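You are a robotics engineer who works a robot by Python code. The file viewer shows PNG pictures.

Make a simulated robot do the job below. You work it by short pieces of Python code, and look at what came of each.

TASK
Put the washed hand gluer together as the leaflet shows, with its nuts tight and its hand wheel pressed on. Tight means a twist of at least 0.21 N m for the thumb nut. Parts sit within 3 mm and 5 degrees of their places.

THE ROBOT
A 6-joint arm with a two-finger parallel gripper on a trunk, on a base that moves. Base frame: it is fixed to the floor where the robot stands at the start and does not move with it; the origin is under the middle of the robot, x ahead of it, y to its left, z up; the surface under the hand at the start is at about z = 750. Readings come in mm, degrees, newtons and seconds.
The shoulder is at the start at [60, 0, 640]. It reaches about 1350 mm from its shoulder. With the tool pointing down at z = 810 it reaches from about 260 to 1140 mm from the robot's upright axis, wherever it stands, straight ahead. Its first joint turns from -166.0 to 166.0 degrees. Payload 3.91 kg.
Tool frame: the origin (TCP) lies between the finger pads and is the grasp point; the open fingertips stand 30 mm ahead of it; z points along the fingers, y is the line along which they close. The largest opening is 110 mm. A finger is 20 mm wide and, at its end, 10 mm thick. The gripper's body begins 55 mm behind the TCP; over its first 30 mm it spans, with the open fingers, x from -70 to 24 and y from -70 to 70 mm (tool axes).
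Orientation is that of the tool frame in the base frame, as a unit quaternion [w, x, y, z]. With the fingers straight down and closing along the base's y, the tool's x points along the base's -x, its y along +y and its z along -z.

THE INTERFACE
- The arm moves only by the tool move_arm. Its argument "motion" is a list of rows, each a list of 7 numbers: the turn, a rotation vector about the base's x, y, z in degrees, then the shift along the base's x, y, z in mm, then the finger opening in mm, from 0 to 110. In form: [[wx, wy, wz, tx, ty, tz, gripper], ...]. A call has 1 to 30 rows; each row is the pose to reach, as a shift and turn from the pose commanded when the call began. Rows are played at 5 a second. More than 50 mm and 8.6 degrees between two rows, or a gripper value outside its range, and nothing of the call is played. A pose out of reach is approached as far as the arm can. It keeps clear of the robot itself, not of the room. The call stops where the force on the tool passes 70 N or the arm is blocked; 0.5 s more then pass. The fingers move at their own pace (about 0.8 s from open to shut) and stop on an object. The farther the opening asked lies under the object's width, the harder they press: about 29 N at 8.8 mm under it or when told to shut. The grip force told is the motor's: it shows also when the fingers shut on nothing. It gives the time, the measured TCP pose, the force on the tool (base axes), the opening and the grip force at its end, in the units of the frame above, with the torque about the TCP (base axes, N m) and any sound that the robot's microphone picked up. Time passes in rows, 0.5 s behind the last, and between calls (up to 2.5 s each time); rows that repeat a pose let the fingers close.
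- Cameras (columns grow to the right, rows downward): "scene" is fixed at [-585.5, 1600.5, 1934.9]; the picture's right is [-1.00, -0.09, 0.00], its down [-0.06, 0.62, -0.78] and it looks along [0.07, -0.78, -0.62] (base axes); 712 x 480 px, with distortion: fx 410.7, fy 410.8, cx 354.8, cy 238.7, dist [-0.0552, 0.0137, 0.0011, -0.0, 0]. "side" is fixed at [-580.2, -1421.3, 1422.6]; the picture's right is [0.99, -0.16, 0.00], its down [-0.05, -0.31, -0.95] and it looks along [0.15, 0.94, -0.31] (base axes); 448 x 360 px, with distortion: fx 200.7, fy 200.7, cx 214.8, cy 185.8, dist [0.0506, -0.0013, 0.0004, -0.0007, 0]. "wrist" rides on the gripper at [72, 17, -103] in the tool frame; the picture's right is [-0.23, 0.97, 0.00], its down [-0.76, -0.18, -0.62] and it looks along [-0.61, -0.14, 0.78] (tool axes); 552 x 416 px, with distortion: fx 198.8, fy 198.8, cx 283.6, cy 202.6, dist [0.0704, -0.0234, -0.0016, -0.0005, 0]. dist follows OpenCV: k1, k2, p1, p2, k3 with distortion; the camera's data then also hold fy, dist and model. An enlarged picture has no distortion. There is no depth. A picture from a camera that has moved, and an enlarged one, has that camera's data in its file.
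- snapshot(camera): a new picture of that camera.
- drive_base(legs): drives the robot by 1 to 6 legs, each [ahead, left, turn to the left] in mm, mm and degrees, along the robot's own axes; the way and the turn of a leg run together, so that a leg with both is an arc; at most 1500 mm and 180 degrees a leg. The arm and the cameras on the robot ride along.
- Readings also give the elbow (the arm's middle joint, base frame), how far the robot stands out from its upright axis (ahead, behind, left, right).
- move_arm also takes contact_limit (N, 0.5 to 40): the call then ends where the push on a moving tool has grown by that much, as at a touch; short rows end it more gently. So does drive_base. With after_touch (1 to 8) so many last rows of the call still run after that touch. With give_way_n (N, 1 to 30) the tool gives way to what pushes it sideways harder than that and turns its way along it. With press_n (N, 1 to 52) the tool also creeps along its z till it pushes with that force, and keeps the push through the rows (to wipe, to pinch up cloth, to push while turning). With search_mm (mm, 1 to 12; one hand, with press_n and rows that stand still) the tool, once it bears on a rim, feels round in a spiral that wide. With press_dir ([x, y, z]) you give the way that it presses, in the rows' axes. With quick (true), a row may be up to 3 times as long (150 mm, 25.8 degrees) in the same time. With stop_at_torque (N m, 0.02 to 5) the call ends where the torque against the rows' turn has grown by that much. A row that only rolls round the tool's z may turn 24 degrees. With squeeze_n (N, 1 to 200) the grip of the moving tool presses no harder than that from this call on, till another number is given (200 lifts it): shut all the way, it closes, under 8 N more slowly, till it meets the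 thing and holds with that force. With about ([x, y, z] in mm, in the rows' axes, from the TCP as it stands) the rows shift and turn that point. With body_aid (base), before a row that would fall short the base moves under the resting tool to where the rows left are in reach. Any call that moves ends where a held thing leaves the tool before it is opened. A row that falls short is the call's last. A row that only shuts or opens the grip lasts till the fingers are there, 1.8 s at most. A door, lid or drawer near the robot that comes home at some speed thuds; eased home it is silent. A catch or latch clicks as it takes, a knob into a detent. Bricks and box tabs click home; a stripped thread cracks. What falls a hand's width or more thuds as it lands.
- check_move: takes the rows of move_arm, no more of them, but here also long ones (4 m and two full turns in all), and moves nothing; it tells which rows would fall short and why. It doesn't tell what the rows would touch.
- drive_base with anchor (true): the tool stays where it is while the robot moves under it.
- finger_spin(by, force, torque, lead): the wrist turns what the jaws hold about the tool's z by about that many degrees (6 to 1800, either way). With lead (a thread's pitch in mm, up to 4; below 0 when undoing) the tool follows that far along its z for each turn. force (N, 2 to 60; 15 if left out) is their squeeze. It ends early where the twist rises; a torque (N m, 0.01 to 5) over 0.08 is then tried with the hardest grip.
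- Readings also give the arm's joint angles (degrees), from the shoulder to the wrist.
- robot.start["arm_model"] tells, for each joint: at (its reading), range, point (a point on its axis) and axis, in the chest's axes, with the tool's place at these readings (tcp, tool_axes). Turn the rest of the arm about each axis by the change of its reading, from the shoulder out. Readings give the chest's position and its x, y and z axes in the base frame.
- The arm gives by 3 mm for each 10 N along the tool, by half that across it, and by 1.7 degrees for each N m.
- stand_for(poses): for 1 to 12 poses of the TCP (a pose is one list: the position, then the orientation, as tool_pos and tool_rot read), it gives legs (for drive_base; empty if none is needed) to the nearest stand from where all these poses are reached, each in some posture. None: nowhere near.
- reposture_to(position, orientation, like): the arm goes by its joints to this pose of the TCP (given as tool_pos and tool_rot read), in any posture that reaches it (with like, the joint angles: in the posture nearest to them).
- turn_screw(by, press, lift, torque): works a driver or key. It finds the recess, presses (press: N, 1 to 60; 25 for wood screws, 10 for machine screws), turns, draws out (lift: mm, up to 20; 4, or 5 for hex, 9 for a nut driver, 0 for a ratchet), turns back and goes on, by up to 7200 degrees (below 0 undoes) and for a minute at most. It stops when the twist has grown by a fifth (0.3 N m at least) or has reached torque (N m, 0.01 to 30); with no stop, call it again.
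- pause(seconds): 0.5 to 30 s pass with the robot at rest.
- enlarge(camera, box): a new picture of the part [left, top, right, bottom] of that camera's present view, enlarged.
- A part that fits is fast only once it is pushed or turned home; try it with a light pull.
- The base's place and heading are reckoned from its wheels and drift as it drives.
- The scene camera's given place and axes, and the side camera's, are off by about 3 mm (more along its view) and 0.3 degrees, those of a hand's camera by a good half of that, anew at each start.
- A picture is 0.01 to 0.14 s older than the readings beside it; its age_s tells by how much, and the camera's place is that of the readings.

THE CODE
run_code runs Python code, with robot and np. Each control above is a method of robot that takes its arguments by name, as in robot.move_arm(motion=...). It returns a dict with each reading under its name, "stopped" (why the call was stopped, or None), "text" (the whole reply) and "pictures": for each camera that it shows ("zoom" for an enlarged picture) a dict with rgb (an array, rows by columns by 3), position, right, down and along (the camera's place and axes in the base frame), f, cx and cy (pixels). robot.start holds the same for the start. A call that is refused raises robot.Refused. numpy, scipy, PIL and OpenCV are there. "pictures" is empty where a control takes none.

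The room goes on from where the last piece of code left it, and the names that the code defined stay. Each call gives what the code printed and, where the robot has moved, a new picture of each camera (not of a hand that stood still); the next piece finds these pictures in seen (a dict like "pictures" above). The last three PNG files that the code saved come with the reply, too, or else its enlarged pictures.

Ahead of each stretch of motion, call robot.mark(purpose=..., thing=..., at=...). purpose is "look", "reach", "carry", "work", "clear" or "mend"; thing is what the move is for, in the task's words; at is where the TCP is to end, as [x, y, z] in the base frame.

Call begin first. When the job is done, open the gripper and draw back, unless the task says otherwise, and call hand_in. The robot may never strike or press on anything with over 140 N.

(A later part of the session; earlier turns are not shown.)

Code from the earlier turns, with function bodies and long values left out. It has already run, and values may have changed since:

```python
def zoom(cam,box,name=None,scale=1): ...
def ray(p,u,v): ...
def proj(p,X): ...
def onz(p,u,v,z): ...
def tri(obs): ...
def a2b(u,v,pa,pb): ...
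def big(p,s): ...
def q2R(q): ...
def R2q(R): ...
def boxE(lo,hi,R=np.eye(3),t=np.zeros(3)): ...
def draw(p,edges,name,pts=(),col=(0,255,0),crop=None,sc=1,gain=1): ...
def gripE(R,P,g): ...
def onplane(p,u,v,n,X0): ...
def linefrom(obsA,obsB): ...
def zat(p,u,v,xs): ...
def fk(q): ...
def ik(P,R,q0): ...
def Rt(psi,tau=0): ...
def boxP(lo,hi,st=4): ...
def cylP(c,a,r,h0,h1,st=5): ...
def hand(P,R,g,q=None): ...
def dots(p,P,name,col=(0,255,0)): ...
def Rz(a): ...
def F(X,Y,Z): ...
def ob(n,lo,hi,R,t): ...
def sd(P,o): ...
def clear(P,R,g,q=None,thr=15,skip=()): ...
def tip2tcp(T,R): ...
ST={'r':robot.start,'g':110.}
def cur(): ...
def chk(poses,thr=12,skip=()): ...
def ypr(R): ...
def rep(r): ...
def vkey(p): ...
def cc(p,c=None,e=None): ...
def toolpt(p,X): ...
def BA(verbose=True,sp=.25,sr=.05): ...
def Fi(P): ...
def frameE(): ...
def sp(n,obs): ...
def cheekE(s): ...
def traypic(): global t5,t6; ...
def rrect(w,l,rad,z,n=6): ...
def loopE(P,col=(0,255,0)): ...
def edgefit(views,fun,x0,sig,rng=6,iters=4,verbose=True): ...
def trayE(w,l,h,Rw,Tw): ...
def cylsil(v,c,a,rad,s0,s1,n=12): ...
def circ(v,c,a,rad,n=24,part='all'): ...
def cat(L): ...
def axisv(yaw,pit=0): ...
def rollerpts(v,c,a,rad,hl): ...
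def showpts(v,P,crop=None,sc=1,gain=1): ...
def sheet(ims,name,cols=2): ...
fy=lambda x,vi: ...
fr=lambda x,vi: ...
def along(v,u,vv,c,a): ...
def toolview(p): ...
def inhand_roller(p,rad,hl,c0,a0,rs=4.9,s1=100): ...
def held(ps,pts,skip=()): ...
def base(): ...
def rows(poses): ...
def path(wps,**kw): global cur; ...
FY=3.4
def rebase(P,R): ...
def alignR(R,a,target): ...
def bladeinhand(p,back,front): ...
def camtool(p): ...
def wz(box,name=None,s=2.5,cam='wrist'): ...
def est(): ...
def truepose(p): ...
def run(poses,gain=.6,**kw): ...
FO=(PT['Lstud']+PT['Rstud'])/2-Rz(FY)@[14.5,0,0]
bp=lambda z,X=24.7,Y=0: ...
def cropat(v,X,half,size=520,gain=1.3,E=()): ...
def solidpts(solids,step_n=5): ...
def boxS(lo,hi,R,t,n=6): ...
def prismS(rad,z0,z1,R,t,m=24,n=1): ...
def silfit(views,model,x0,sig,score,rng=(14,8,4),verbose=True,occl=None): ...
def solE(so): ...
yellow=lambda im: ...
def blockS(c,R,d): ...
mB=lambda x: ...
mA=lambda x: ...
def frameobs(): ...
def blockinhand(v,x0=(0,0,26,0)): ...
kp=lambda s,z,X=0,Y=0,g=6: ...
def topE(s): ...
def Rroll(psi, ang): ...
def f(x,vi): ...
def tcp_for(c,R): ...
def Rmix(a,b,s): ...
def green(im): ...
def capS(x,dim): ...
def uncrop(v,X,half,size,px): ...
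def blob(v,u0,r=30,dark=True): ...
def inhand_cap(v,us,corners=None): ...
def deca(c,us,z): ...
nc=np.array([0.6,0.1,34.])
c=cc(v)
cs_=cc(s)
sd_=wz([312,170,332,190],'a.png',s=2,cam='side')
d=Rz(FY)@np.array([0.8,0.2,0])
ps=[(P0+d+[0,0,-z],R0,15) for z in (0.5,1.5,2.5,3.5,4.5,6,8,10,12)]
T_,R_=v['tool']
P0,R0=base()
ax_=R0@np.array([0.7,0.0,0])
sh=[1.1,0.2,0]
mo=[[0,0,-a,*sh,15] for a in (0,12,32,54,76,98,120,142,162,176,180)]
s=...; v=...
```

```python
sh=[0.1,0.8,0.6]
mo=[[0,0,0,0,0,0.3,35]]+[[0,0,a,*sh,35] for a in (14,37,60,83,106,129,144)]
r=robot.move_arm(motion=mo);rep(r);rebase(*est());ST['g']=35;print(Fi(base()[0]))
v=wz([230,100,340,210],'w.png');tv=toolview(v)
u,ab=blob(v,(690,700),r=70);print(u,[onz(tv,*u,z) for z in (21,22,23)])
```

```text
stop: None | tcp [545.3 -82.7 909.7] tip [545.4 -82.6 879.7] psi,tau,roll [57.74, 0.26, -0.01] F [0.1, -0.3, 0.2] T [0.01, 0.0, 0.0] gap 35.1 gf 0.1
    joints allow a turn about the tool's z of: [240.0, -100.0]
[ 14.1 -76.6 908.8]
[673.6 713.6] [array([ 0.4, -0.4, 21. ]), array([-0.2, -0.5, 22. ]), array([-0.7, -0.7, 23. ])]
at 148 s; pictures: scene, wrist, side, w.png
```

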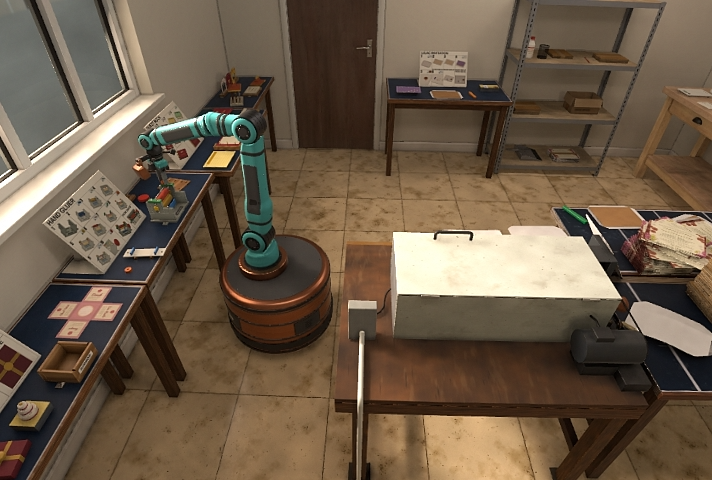

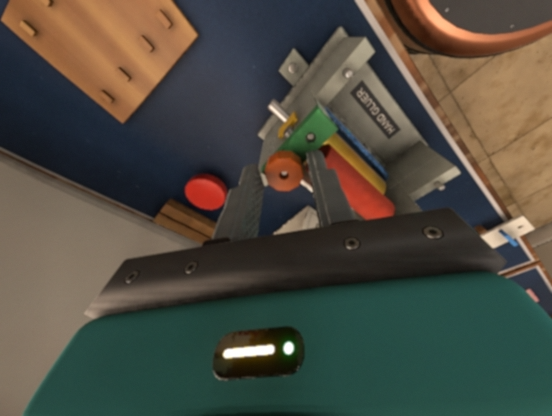

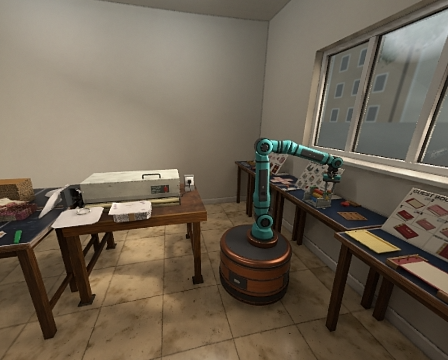

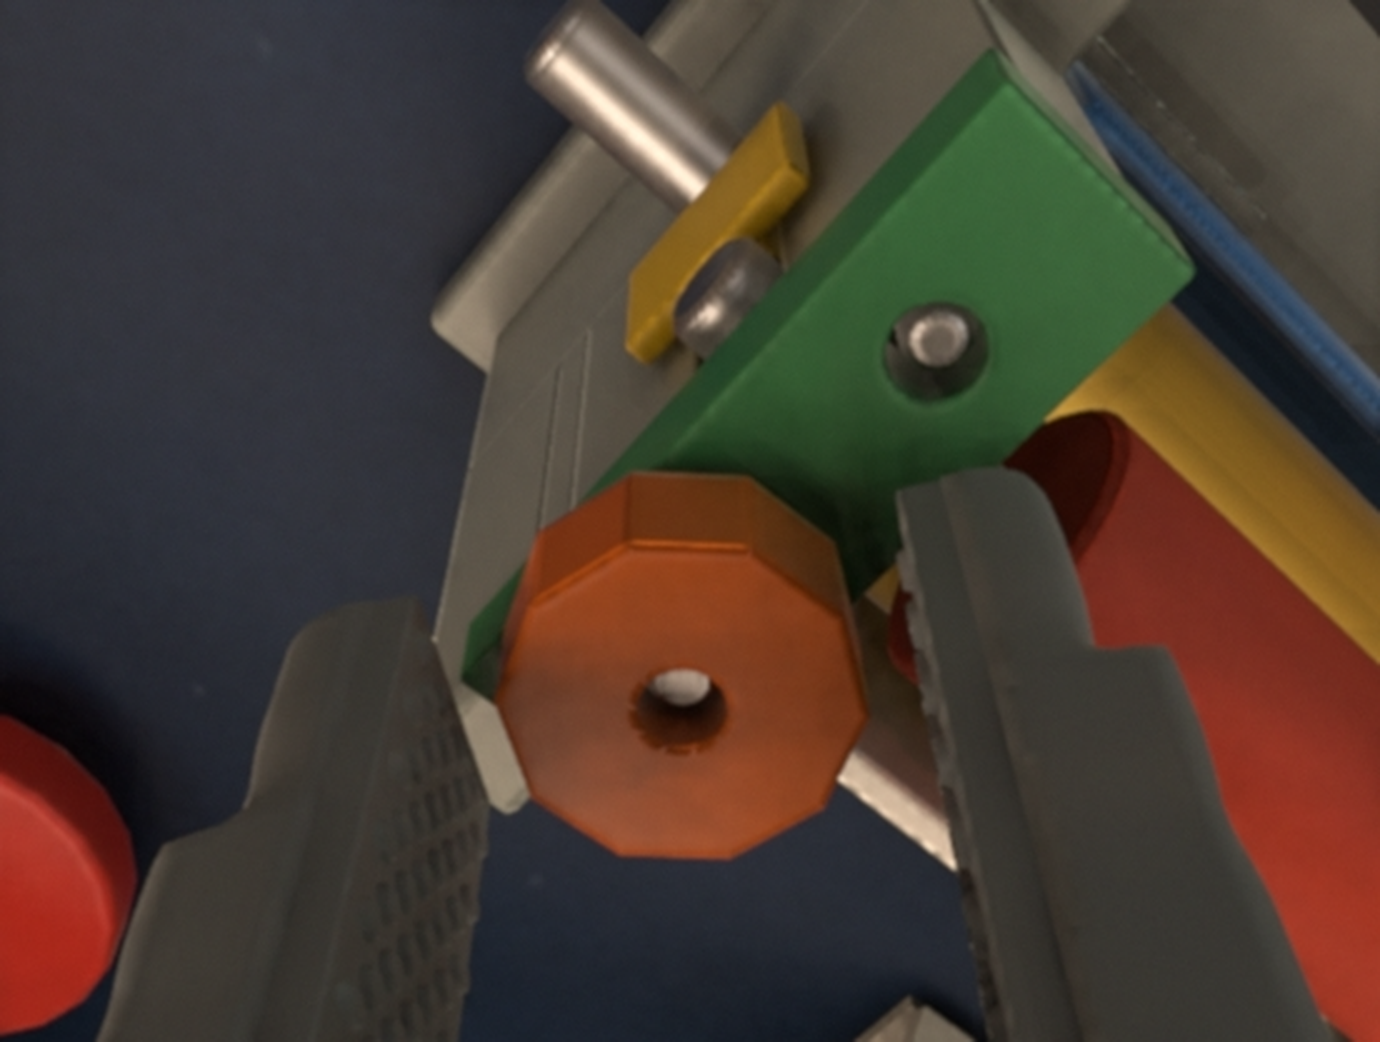

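```python
r=robot.finger_spin(by=1800,force=15,torque=0.3,lead=1.0);print(r['text']);rep(r);rebase(*est());ST['g']=r['finger_gap'];print(Fi(base()[0]))
v=wz([230,100,340,210],'w.png');s=wz([155,172,180,192],'s.png',s=1.6,cam='scene')
```

```text
clock: 223.8
tool_pos: [545.1, -81.9, 904.8]
tool_rot: [-0.002, 0.836, 0.549, -0.001]
ft_force: [-0.1, 0.1, -0.3]
mean force: [0.26, -0.3, 0.12]
ft_torque: [-0.03, 0.01, 0.0]
finger_gap: 41.9
gripper_force: 0.0
joint angles: [9.7, -8.9, 0.0, 116.4, 0.2, 72.6, 103.7]
elbow: [15.8, 9.4, 1234.4]
robot x, y, heading: [-2.1, 2.2, 0.1]
stands out: [614.0, 305.0, 305.0, 305.0]
chest position: [60.1, 0.4, 638.9]
chest axes: [[1.0, 0.0, -0.0022], [0.0, 1.0, 0.0002], [0.0022, -0.0002, 1.0]]
fingers rolled: 1265.0
strokes: 9
stopped: the twist at the wrist rose to the torque asked for
stop: the twist at the wrist rose to the torque asked for | tcp [545.1 -81.9 904.8] tip [545.  -81.8 874.8] psi,tau,roll [-113.41, -0.03, -0.25] F [-0.1, 0.1, -0.3] T [-0.03, 0.01, 0.0] gap 41.9 gf 0.0
    mean force: [0.26, -0.3, 0.12] / fingers rolled: 1265.0 / strokes: 9 / stopped: the twist at the wrist rose to the torque asked for
[ 14.5 -76.2 905.2]
at 224 s; pictures: scene, wrist, side, w.png, s.png
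```

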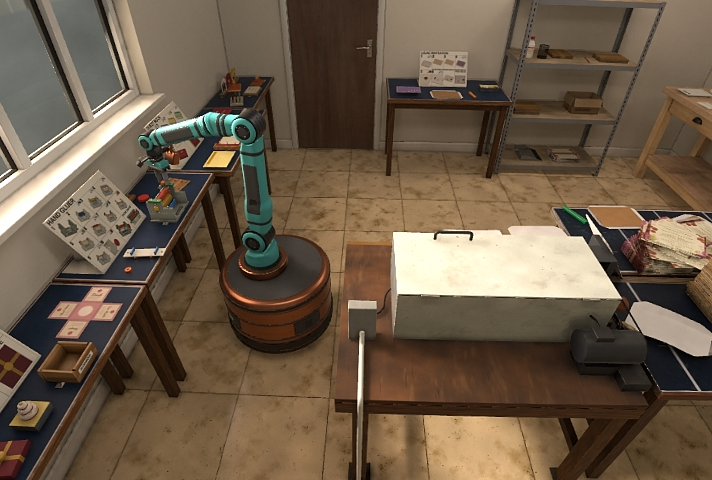

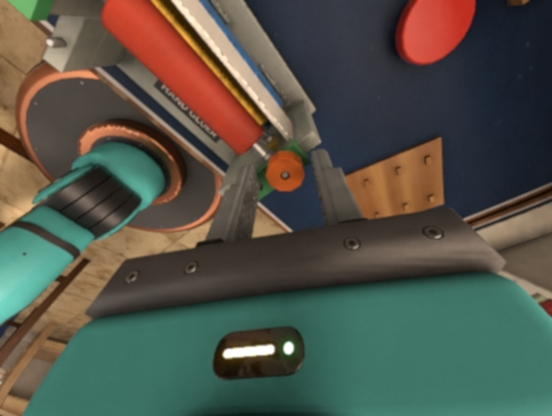

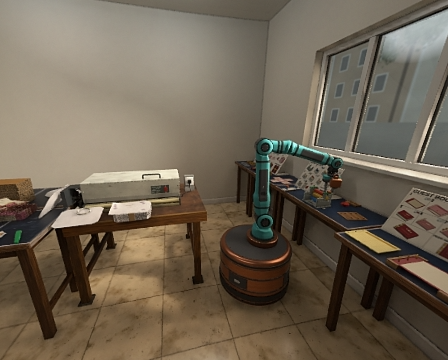

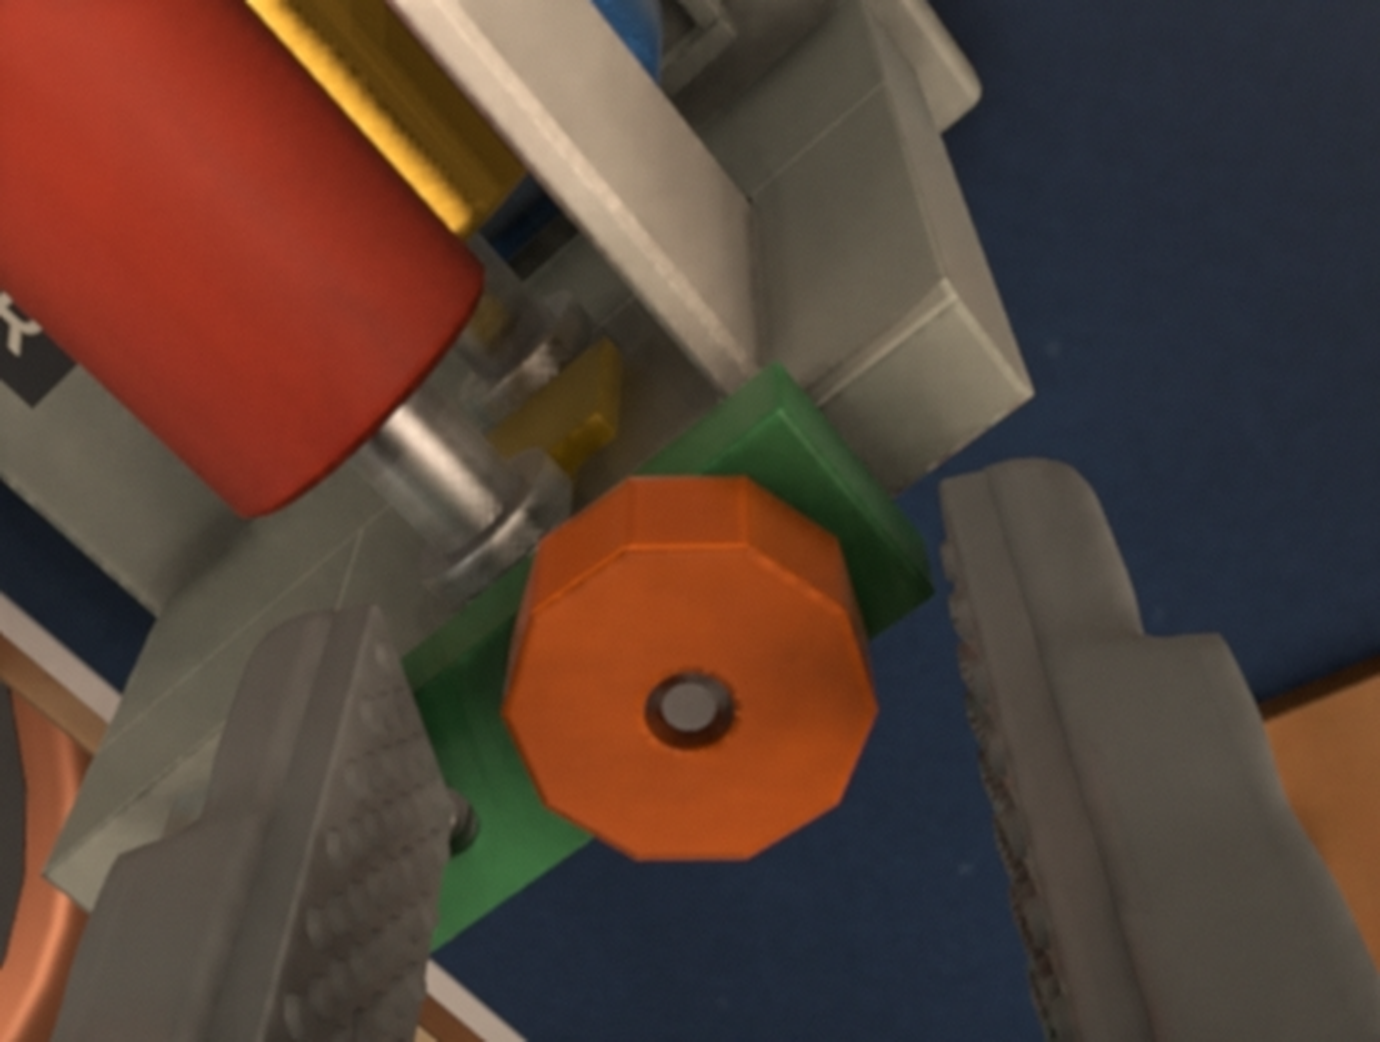

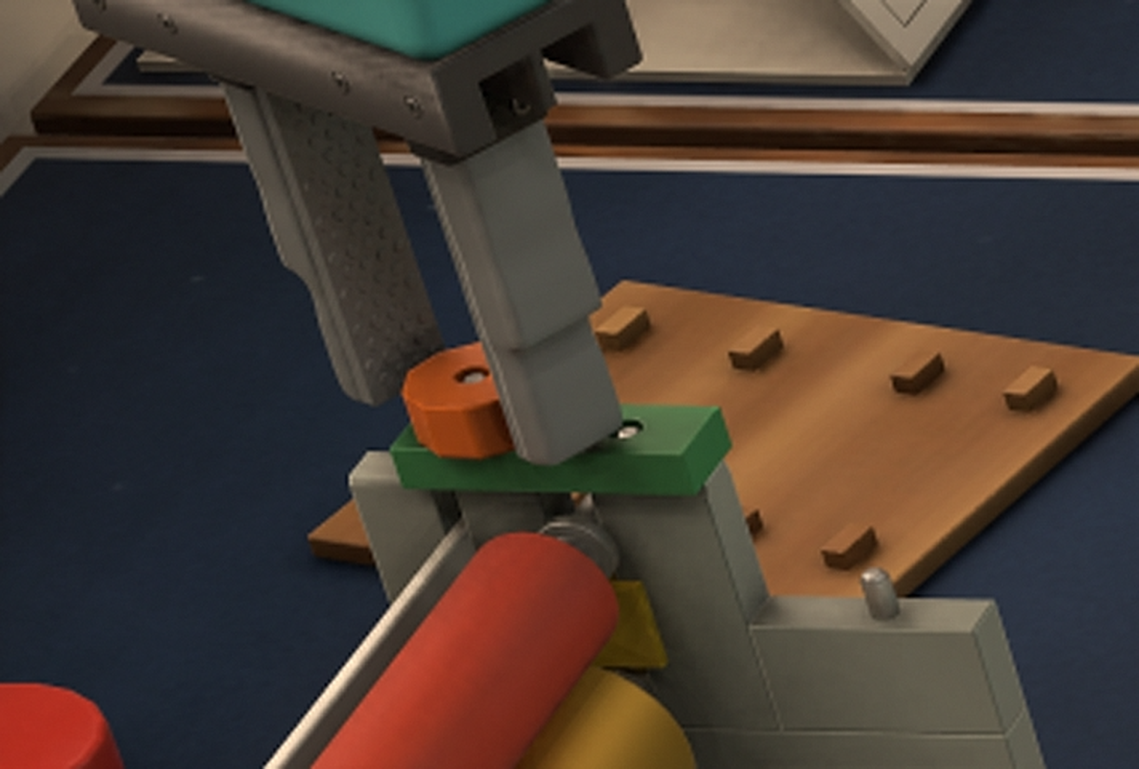

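```python
ob('nutR',[0.5,-90,871],[28.5,-62,883.5],Rz(FY),FO)
P0,R0=base();Rn=Rt(-8.6,0);n2=np.array([491.5,433.0,0])
wps=[(P0+[0,0,34],R0,42),(F(0,90,945),Rmix(R0,Rn,.35),42),(n2+[0,-25,880],Rmix(R0,Rn,.95),42),(n2+[0,0,850],Rn,42),(n2+[0,0,817],Rn,42)]
chk(path(wps,blend=20,n=80,ease=False)[3:],thr=25)
print(clear(n2+[0,0,783],Rn,42,q=ik(n2+[0,0,783],Rn,np.array([-45,0,0,115,0,62,50.])),thr=40))
ps=path(wps,v=46,w=8.3,blend=20);print(len(ps),robot.check_move(motion=rows(ps))['text'][:200])
```

```text
rows 77 q end [-45.    5.4   0.  111.2  -0.   63.4  53.6] near {'fing/nutR': (19.2, 0)}
{'fing/table': 3.0}
16 every row is in reach
at 224 s; pictures: scene, wrist, side
```

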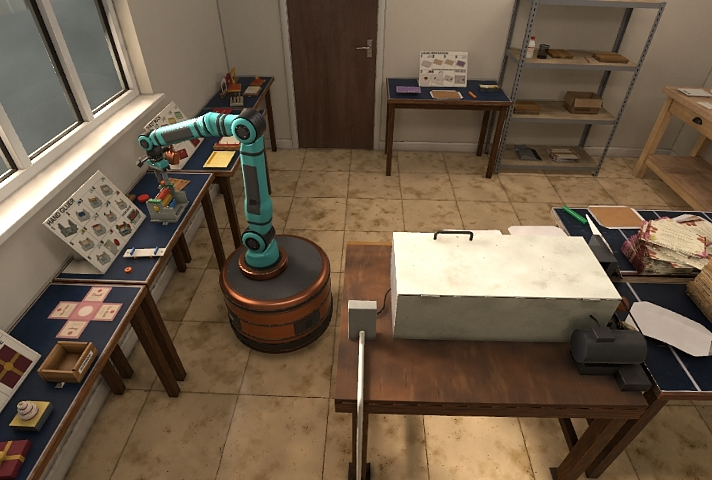

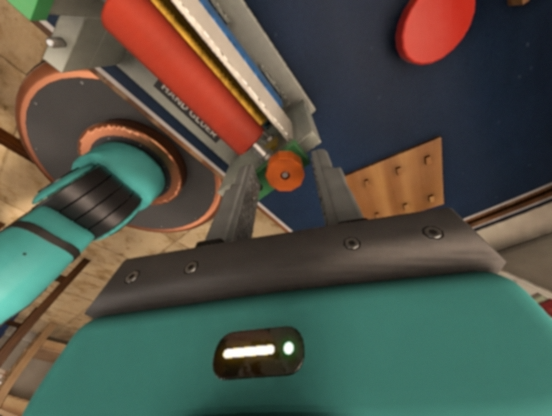

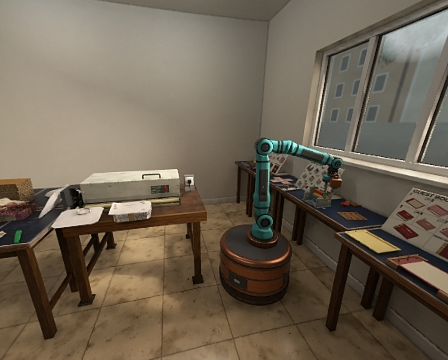

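```python
wps=[(P0+[0,0,36],R0,42),(F(0,90,945),Rmix(R0,Rn,.35),42),(n2+[0,-25,875],Rmix(R0,Rn,.95),42),(n2+[0,0,835],Rn,42),(n2+[0,0,784],Rn,42)]
ps=path(wps,v=44,w=8.2,blend=20);ps.insert(-1,((ps[-2][0]*.3+ps[-1][0]*.7),Rn,42))
print([ (p-P0).round(0).tolist() for p,_,_ in ps[:3]],[p.round(0).tolist() for p,_,_ in ps[-5:]])
robot.mark(purpose="reach",thing="second thumb nut",at=[491.5,433,784])
r=run(ps)
v=wz([230,100,340,210],'w.png');f2=wz([0,0,260,230],'a.png')
```

```text
[[-0.0, 0.0, 21.0], [-3.0, 23.0, 37.0], [-9.0, 59.0, 37.0]] [[492.0, 412.0, 866.0], [492.0, 431.0, 830.0], [492.0, 433.0, 799.0], [491.0, 433.0, 788.0], [492.0, 433.0, 784.0]]
stop: None | tcp [492.4 432.1 783.1] tip [492.3 432.2 753.1] psi,tau,roll [-9.06, -0.12, 0.11] F [0.6, 0.1, 1.0] T [0.01, 0.02, 0.04] gap 41.9 gf 0.1
    joints allow a turn about the tool's z of: [110.0, -220.0]
   est [491.9 433.1 783.4] frame [ -7.4 441.6 783.4] [-9.05, -0.17, 0.15] err [ 0.4  0.1 -0.6]
at 228 s; pictures: scene, wrist, side, w.png, a.png
```

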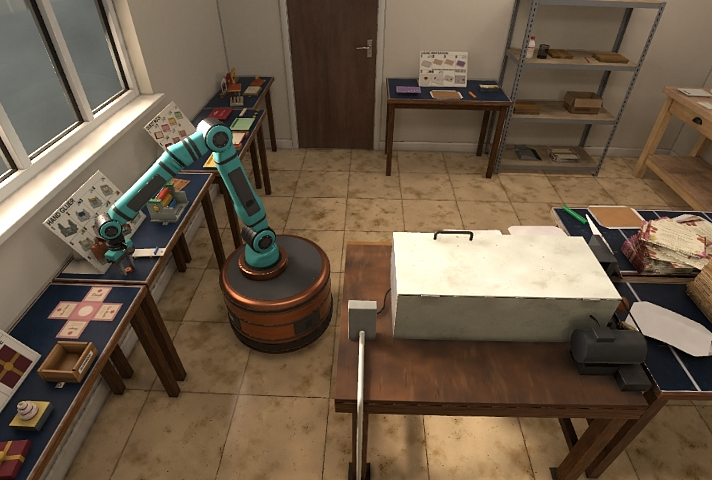

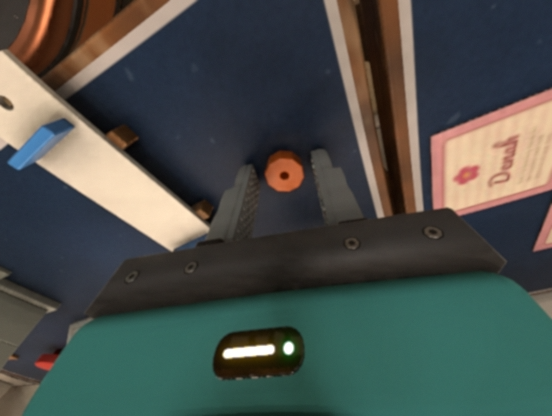

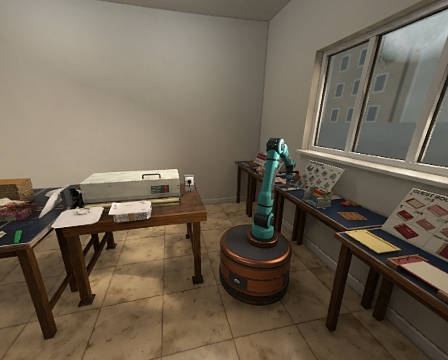

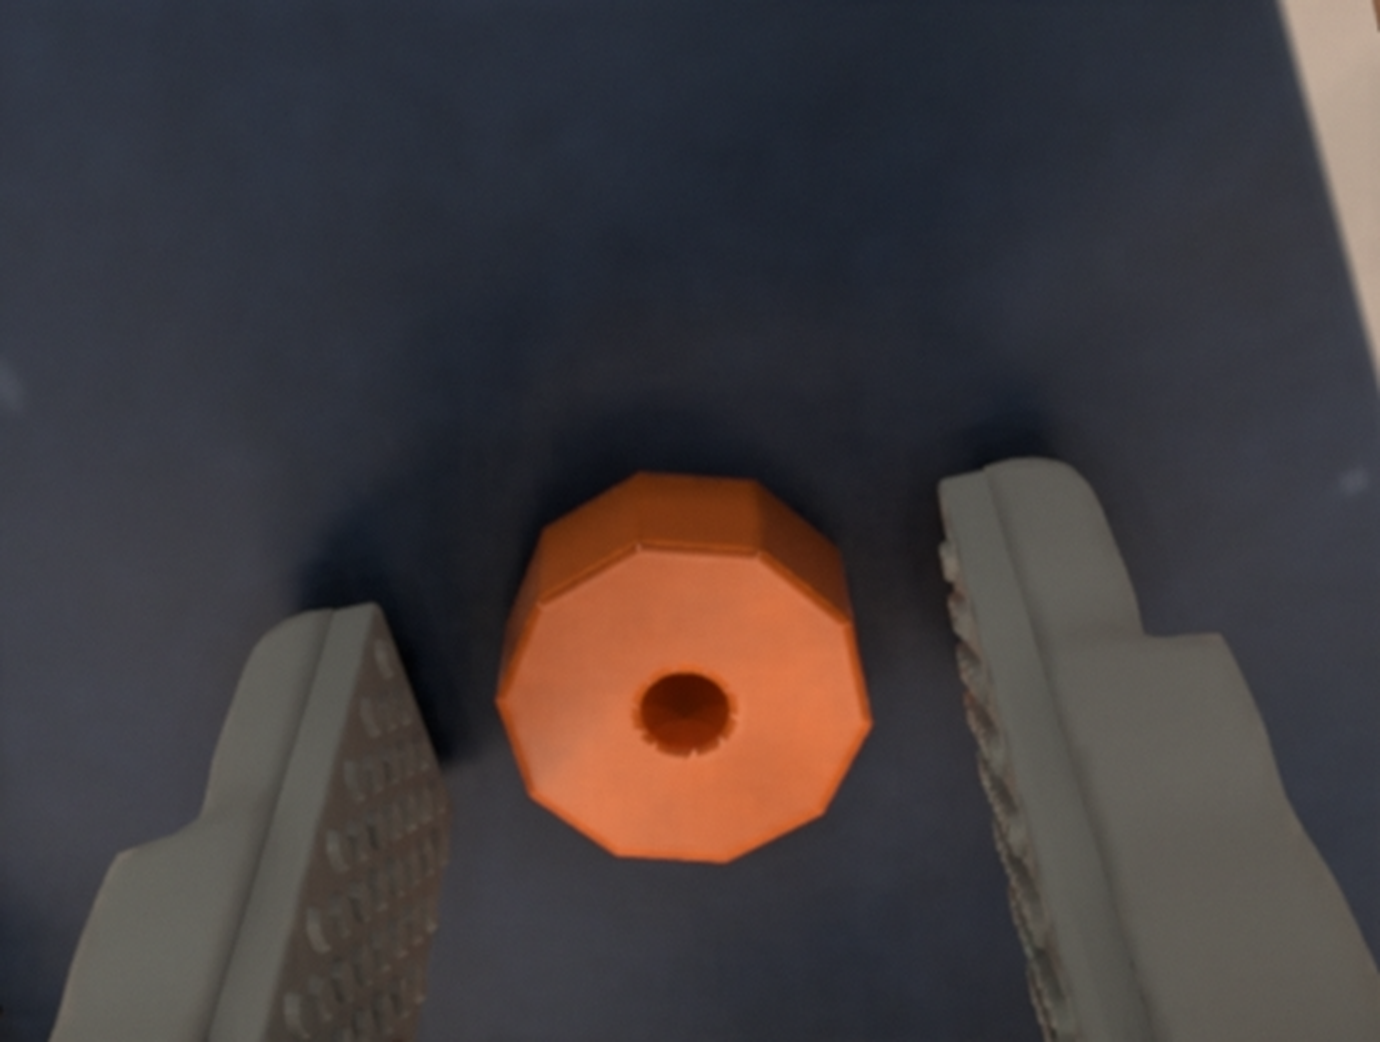

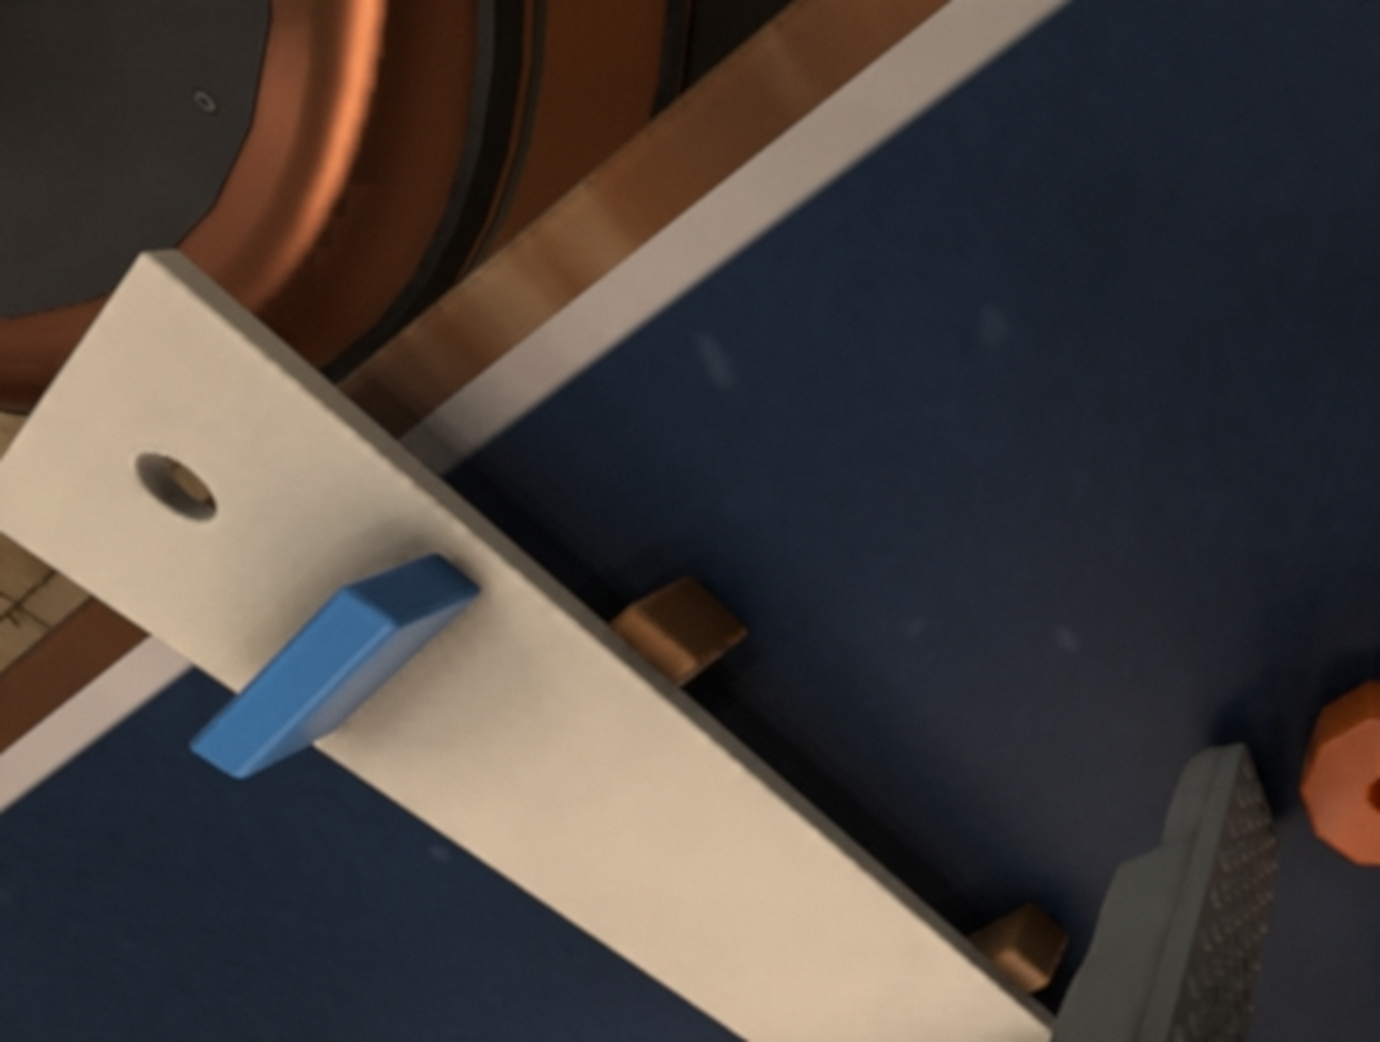

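```python
tv=toolview(v);us=[(638,544),(761,551),(851,620),(872,723),(823,813),(728,863),(615,855),(529,795),(497,700),(537,601)]
for z in(21,21.5,22): print(z,deca(tv,us,z))
P0,R0=base()
r=run([(P0,R0,15),(P0,R0,15)])
v=wz([230,100,340,210],'w.png');tv=toolview(v)
u,ab=blob(v,(685,712),r=70);print(u,[onz(tv,*u,z) for z in (21,21.5,22)])
```

```text
21 (array([ 0.4,  0.5, 21. ]), np.float64(13.92), np.float64(-0.7))
21.5 (array([ 0.1,  0.4, 21.5]), np.float64(13.98), np.float64(-0.7))
22 (array([-0.2,  0.3, 22. ]), np.float64(14.04), np.float64(-0.7))
stop: None | tcp [492.  432.  784.7] tip [491.8 432.1 754.7] psi,tau,roll [-8.49, -0.47, 0.08] F [0.9, 0.0, -0.4] T [-0.01, 0.0, 0.02] gap 26.7 gf 28.7
    mean force: [0.12, 0.12, -0.08] / joints allow a turn about the tool's z of: [110.0, -220.0]
   est [491.7 432.6 784.6] frame [ -7.6 441.2 784.6] [-8.47, -0.32, 0.07] err [ 0.  -0.4  1. ]
[682.  713.2] [array([ 0.3,  0.2, 21. ]), array([ 0. ,  0.1, 21.5]), array([-0.3,  0.1, 22. ])]
at 229 s; pictures: scene, wrist, side, w.png
```

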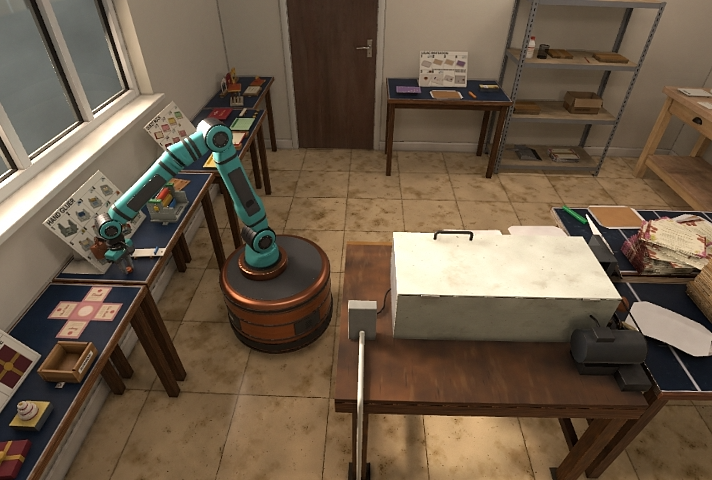

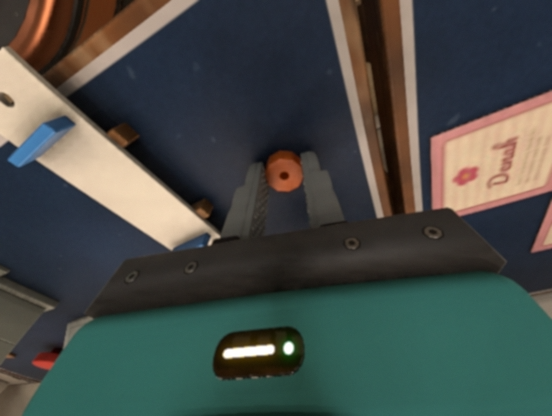

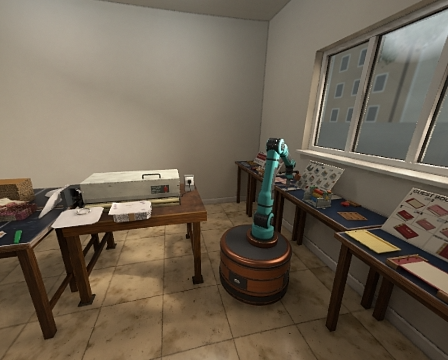

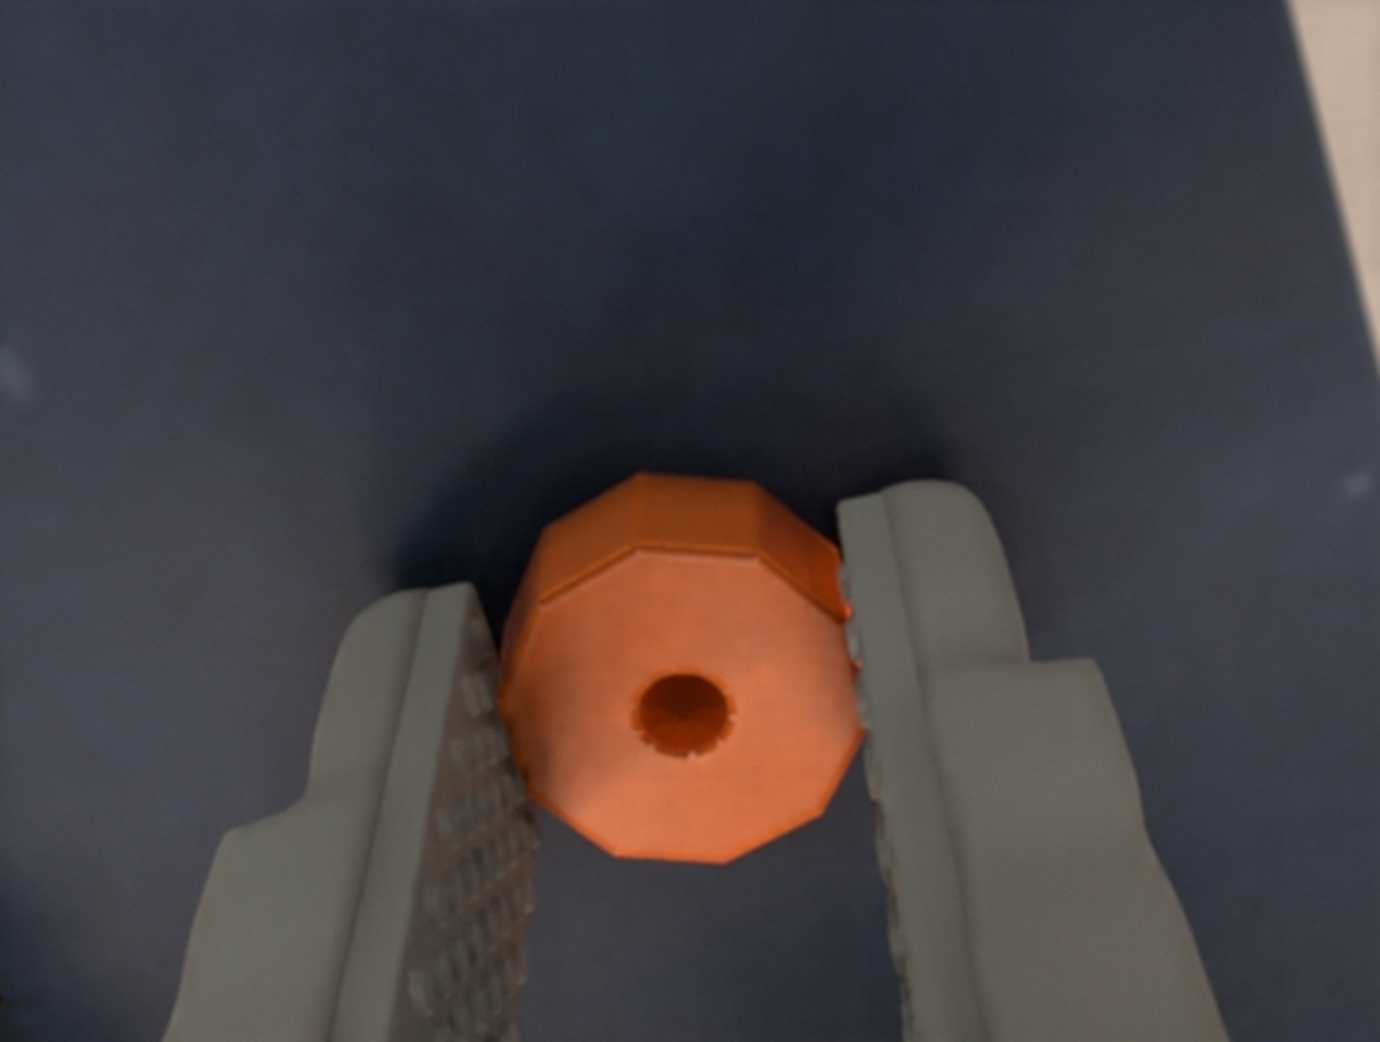

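```python
nc=np.array([0.05,0.1,33.5]);Rs=Rt(93.4,0)
P0,R0=base();hov=F(13.9,75.6,887)-Rs@nc
pts=cylP(np.array([0,.1,27.5]),np.array([0,0,1.]),14,-6,6,3)
wps=[(P0+[0,0,45],R0,15),(P0+[15,-150,140],Rmix(R0,Rs,.5),15),(hov+[0,14,20],Rs,15),(hov,Rs,15)]
dense=path(wps,blend=20,n=70,ease=False);chk([(a,b,26) for a,b,c in dense],thr=20,skip=('table',));held(dense[:-3],pts,skip=('table',))
ps=path(wps,v=44,w=8.2,blend=20);print(len(ps))
```

```text
rows 70 q end [ -8.2 -10.1   0.  116.1  -0.   74.  -85.2] near {'fing/studL': (12.7, 69), 'fing/capL': (19.5, 69)}
held near {'studL': (21.1, 66)}
16
at 229 s; pictures: none, as the robot has not moved
```

```python
robot.mark(purpose="carry",thing="second thumb nut",at=(F(14.2,75.8,876)-Rs@nc).round(1).tolist())
r=run(ps)
v=wz([200,50,380,210],'w.png');s=wz([140,182,170,210],'s.png',s=1.6,cam='scene');vnL=v
T_,R_=v['tool'];print('nut bottom',Fi(T_+R_@nc))
```

```text
stop: None | tcp [534.9  70.1 921.2] tip [534.7  70.2 891.2] psi,tau,roll [93.08, 0.25, 0.4] F [-0.2, 0.3, 0.3] T [-0.02, 0.03, 0.02] gap 26.7 gf 28.9
    joints allow a turn about the tool's z of: [250.0, -80.0]
   est [534.5  70.5 921.7] frame [ 13.7  77.2 921.7] [93.1, 0.37, 0.38] err [-0.4  1.5  1.2]
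nut bottom [ 13.2  77.5 888.4]
at 233 s; pictures: scene, wrist, side, w.png, s.png
```

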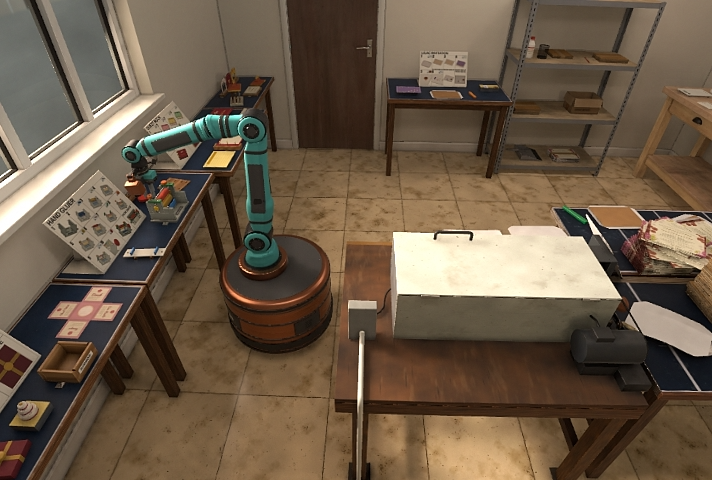

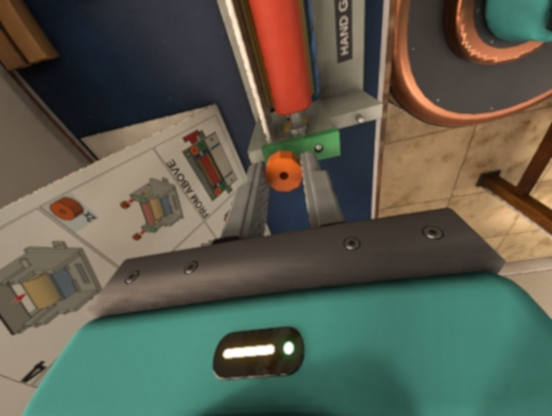

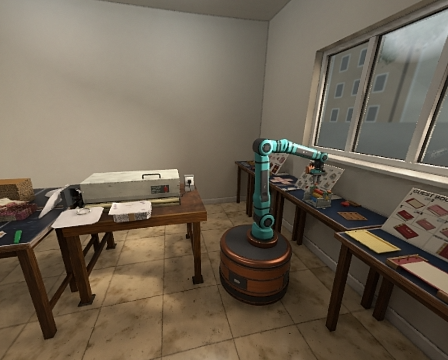

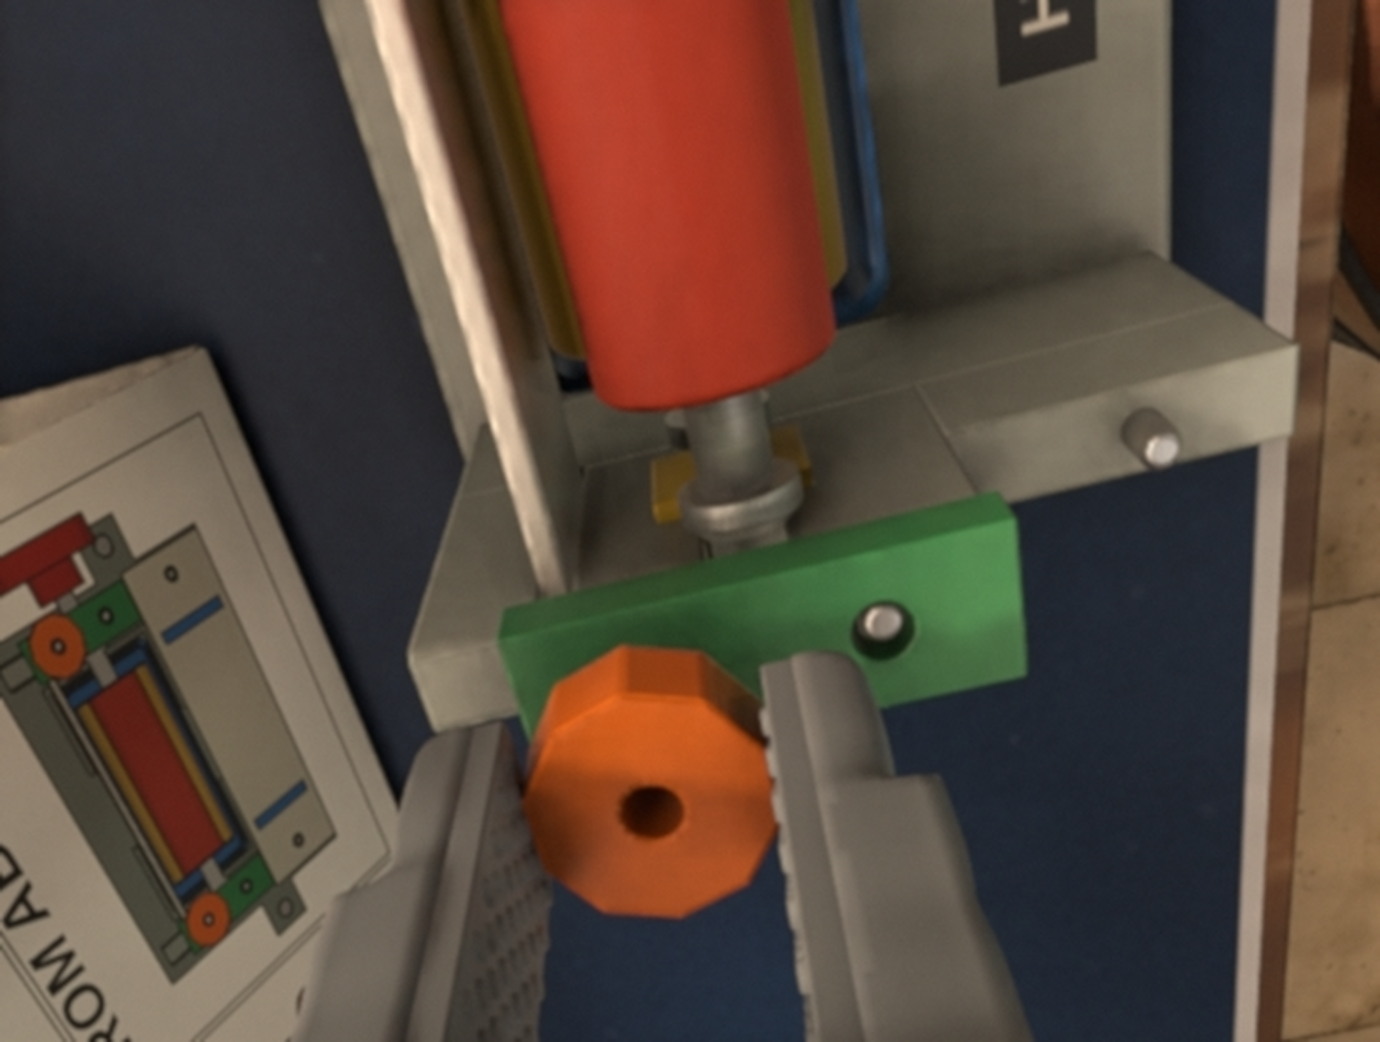

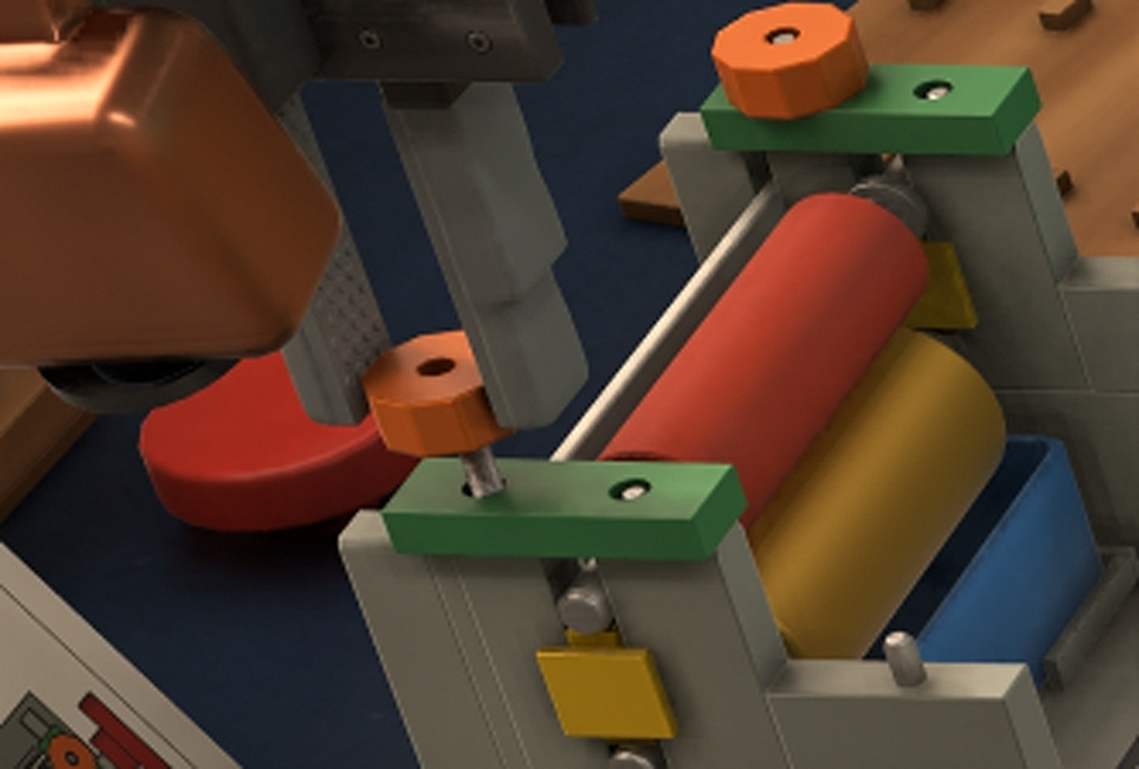

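```python
c=cc(v)
for dz in(-1,0,1): print(dz,Fi(onz(c,882,622,869+dz)).round(2).tolist(),Fi(onz(c,1161,449,836+dz)).round(2).tolist())
print('nut',Fi(T_+R_@nc).round(2).tolist(),onz(toolview(v),652,812,21.5))
cs_=cc(s)
for z in (898.5,899.5,900.5): print('scene nut',Fi(onz(cs_,435,366,z)))
print('right nut hole',Fi(onz(cs_,783,37,883)),Fi(onz(cs_,900,640,836)))
lf2=wz([165,120,255,205],'a.png')
```

```text
-1 [-15.99, 76.94, 868.0] [-58.93, 76.46, 835.0]
0 [-15.9, 76.48, 869.0] [-58.64, 76.08, 836.0]
1 [-15.81, 76.02, 870.0] [-58.34, 75.7, 837.0]
nut [13.22, 77.5, 888.38] [ 0.1  0.2 21.5]
scene nut [ 15.8  76.8 898.5]
scene nut [ 14.8  78.3 899.5]
scene nut [ 13.8  79.9 900.5]
right nut hole [ 14.4 -75.1 883. ] [-57.3  75.8 836. ]
at 233 s; pictures: a.png
```

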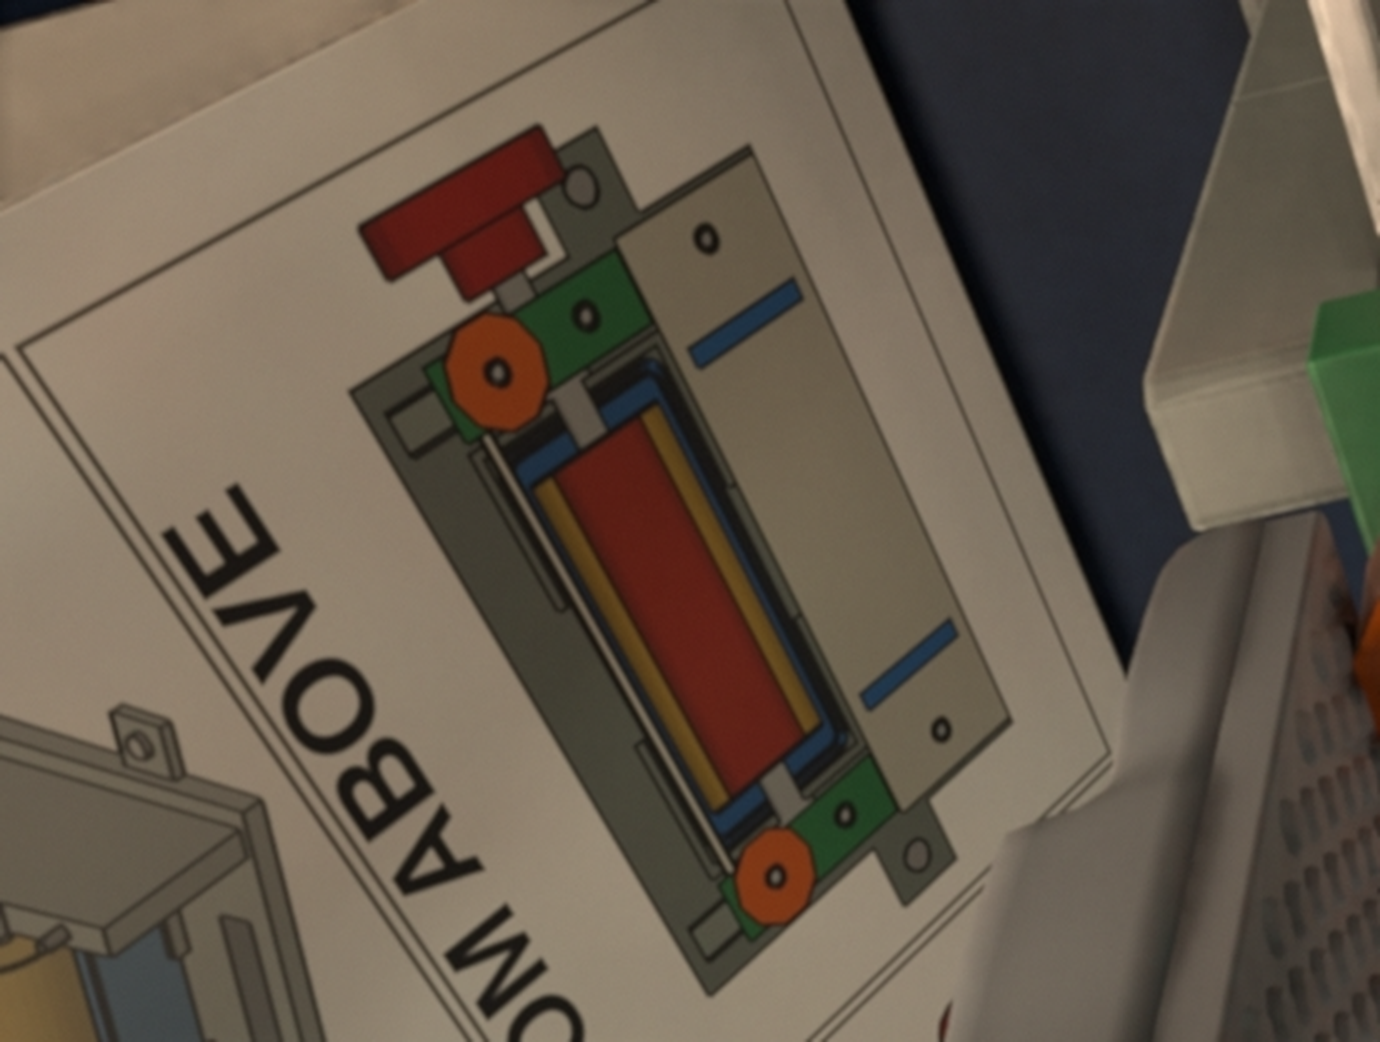

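```python
P0,R0=base();d=Rz(FY)@np.array([-0.1,-0.9,0])
ps=[(P0+d+[0,0,-z],Rs,15) for z in (2,4,5.5,7,8.5,10,11.5,13,14.5,16)]
r=run(ps,contact_limit=7)
v=wz([200,50,380,210],'w.png')
T_,R_=v['tool'];print('nut bottom',Fi(T_+R_@nc))
```

```text
stop: stopped in row 10: the force on the tool changed by as much as was asked; the commanded pose now lies on the row's line, as far along as the tool got | tcp [535.4  68.9 908.9] tip [535.4  68.8 878.9] psi,tau,roll [93.65, -0.24, 0.09] F [0.2, 0.3, 0.5] T [-0.03, 0.05, -0.01] gap 26.7 gf 28.4
    joints allow a turn about the tool's z of: [250.0, -80.0] / stopped in row 10: the force on the tool changed by as much as was asked; the commanded pose now lies on the row's line, as far along as the tool got
   est [534.6  67.6 909.3] frame [ 13.6  74.2 909.3] [93.68, -0.21, 0.02] err [-0.  -1.5  4. ]
nut bottom [ 13.2  73.6 875.9]
at 236 s; pictures: scene, wrist, side, w.png
```

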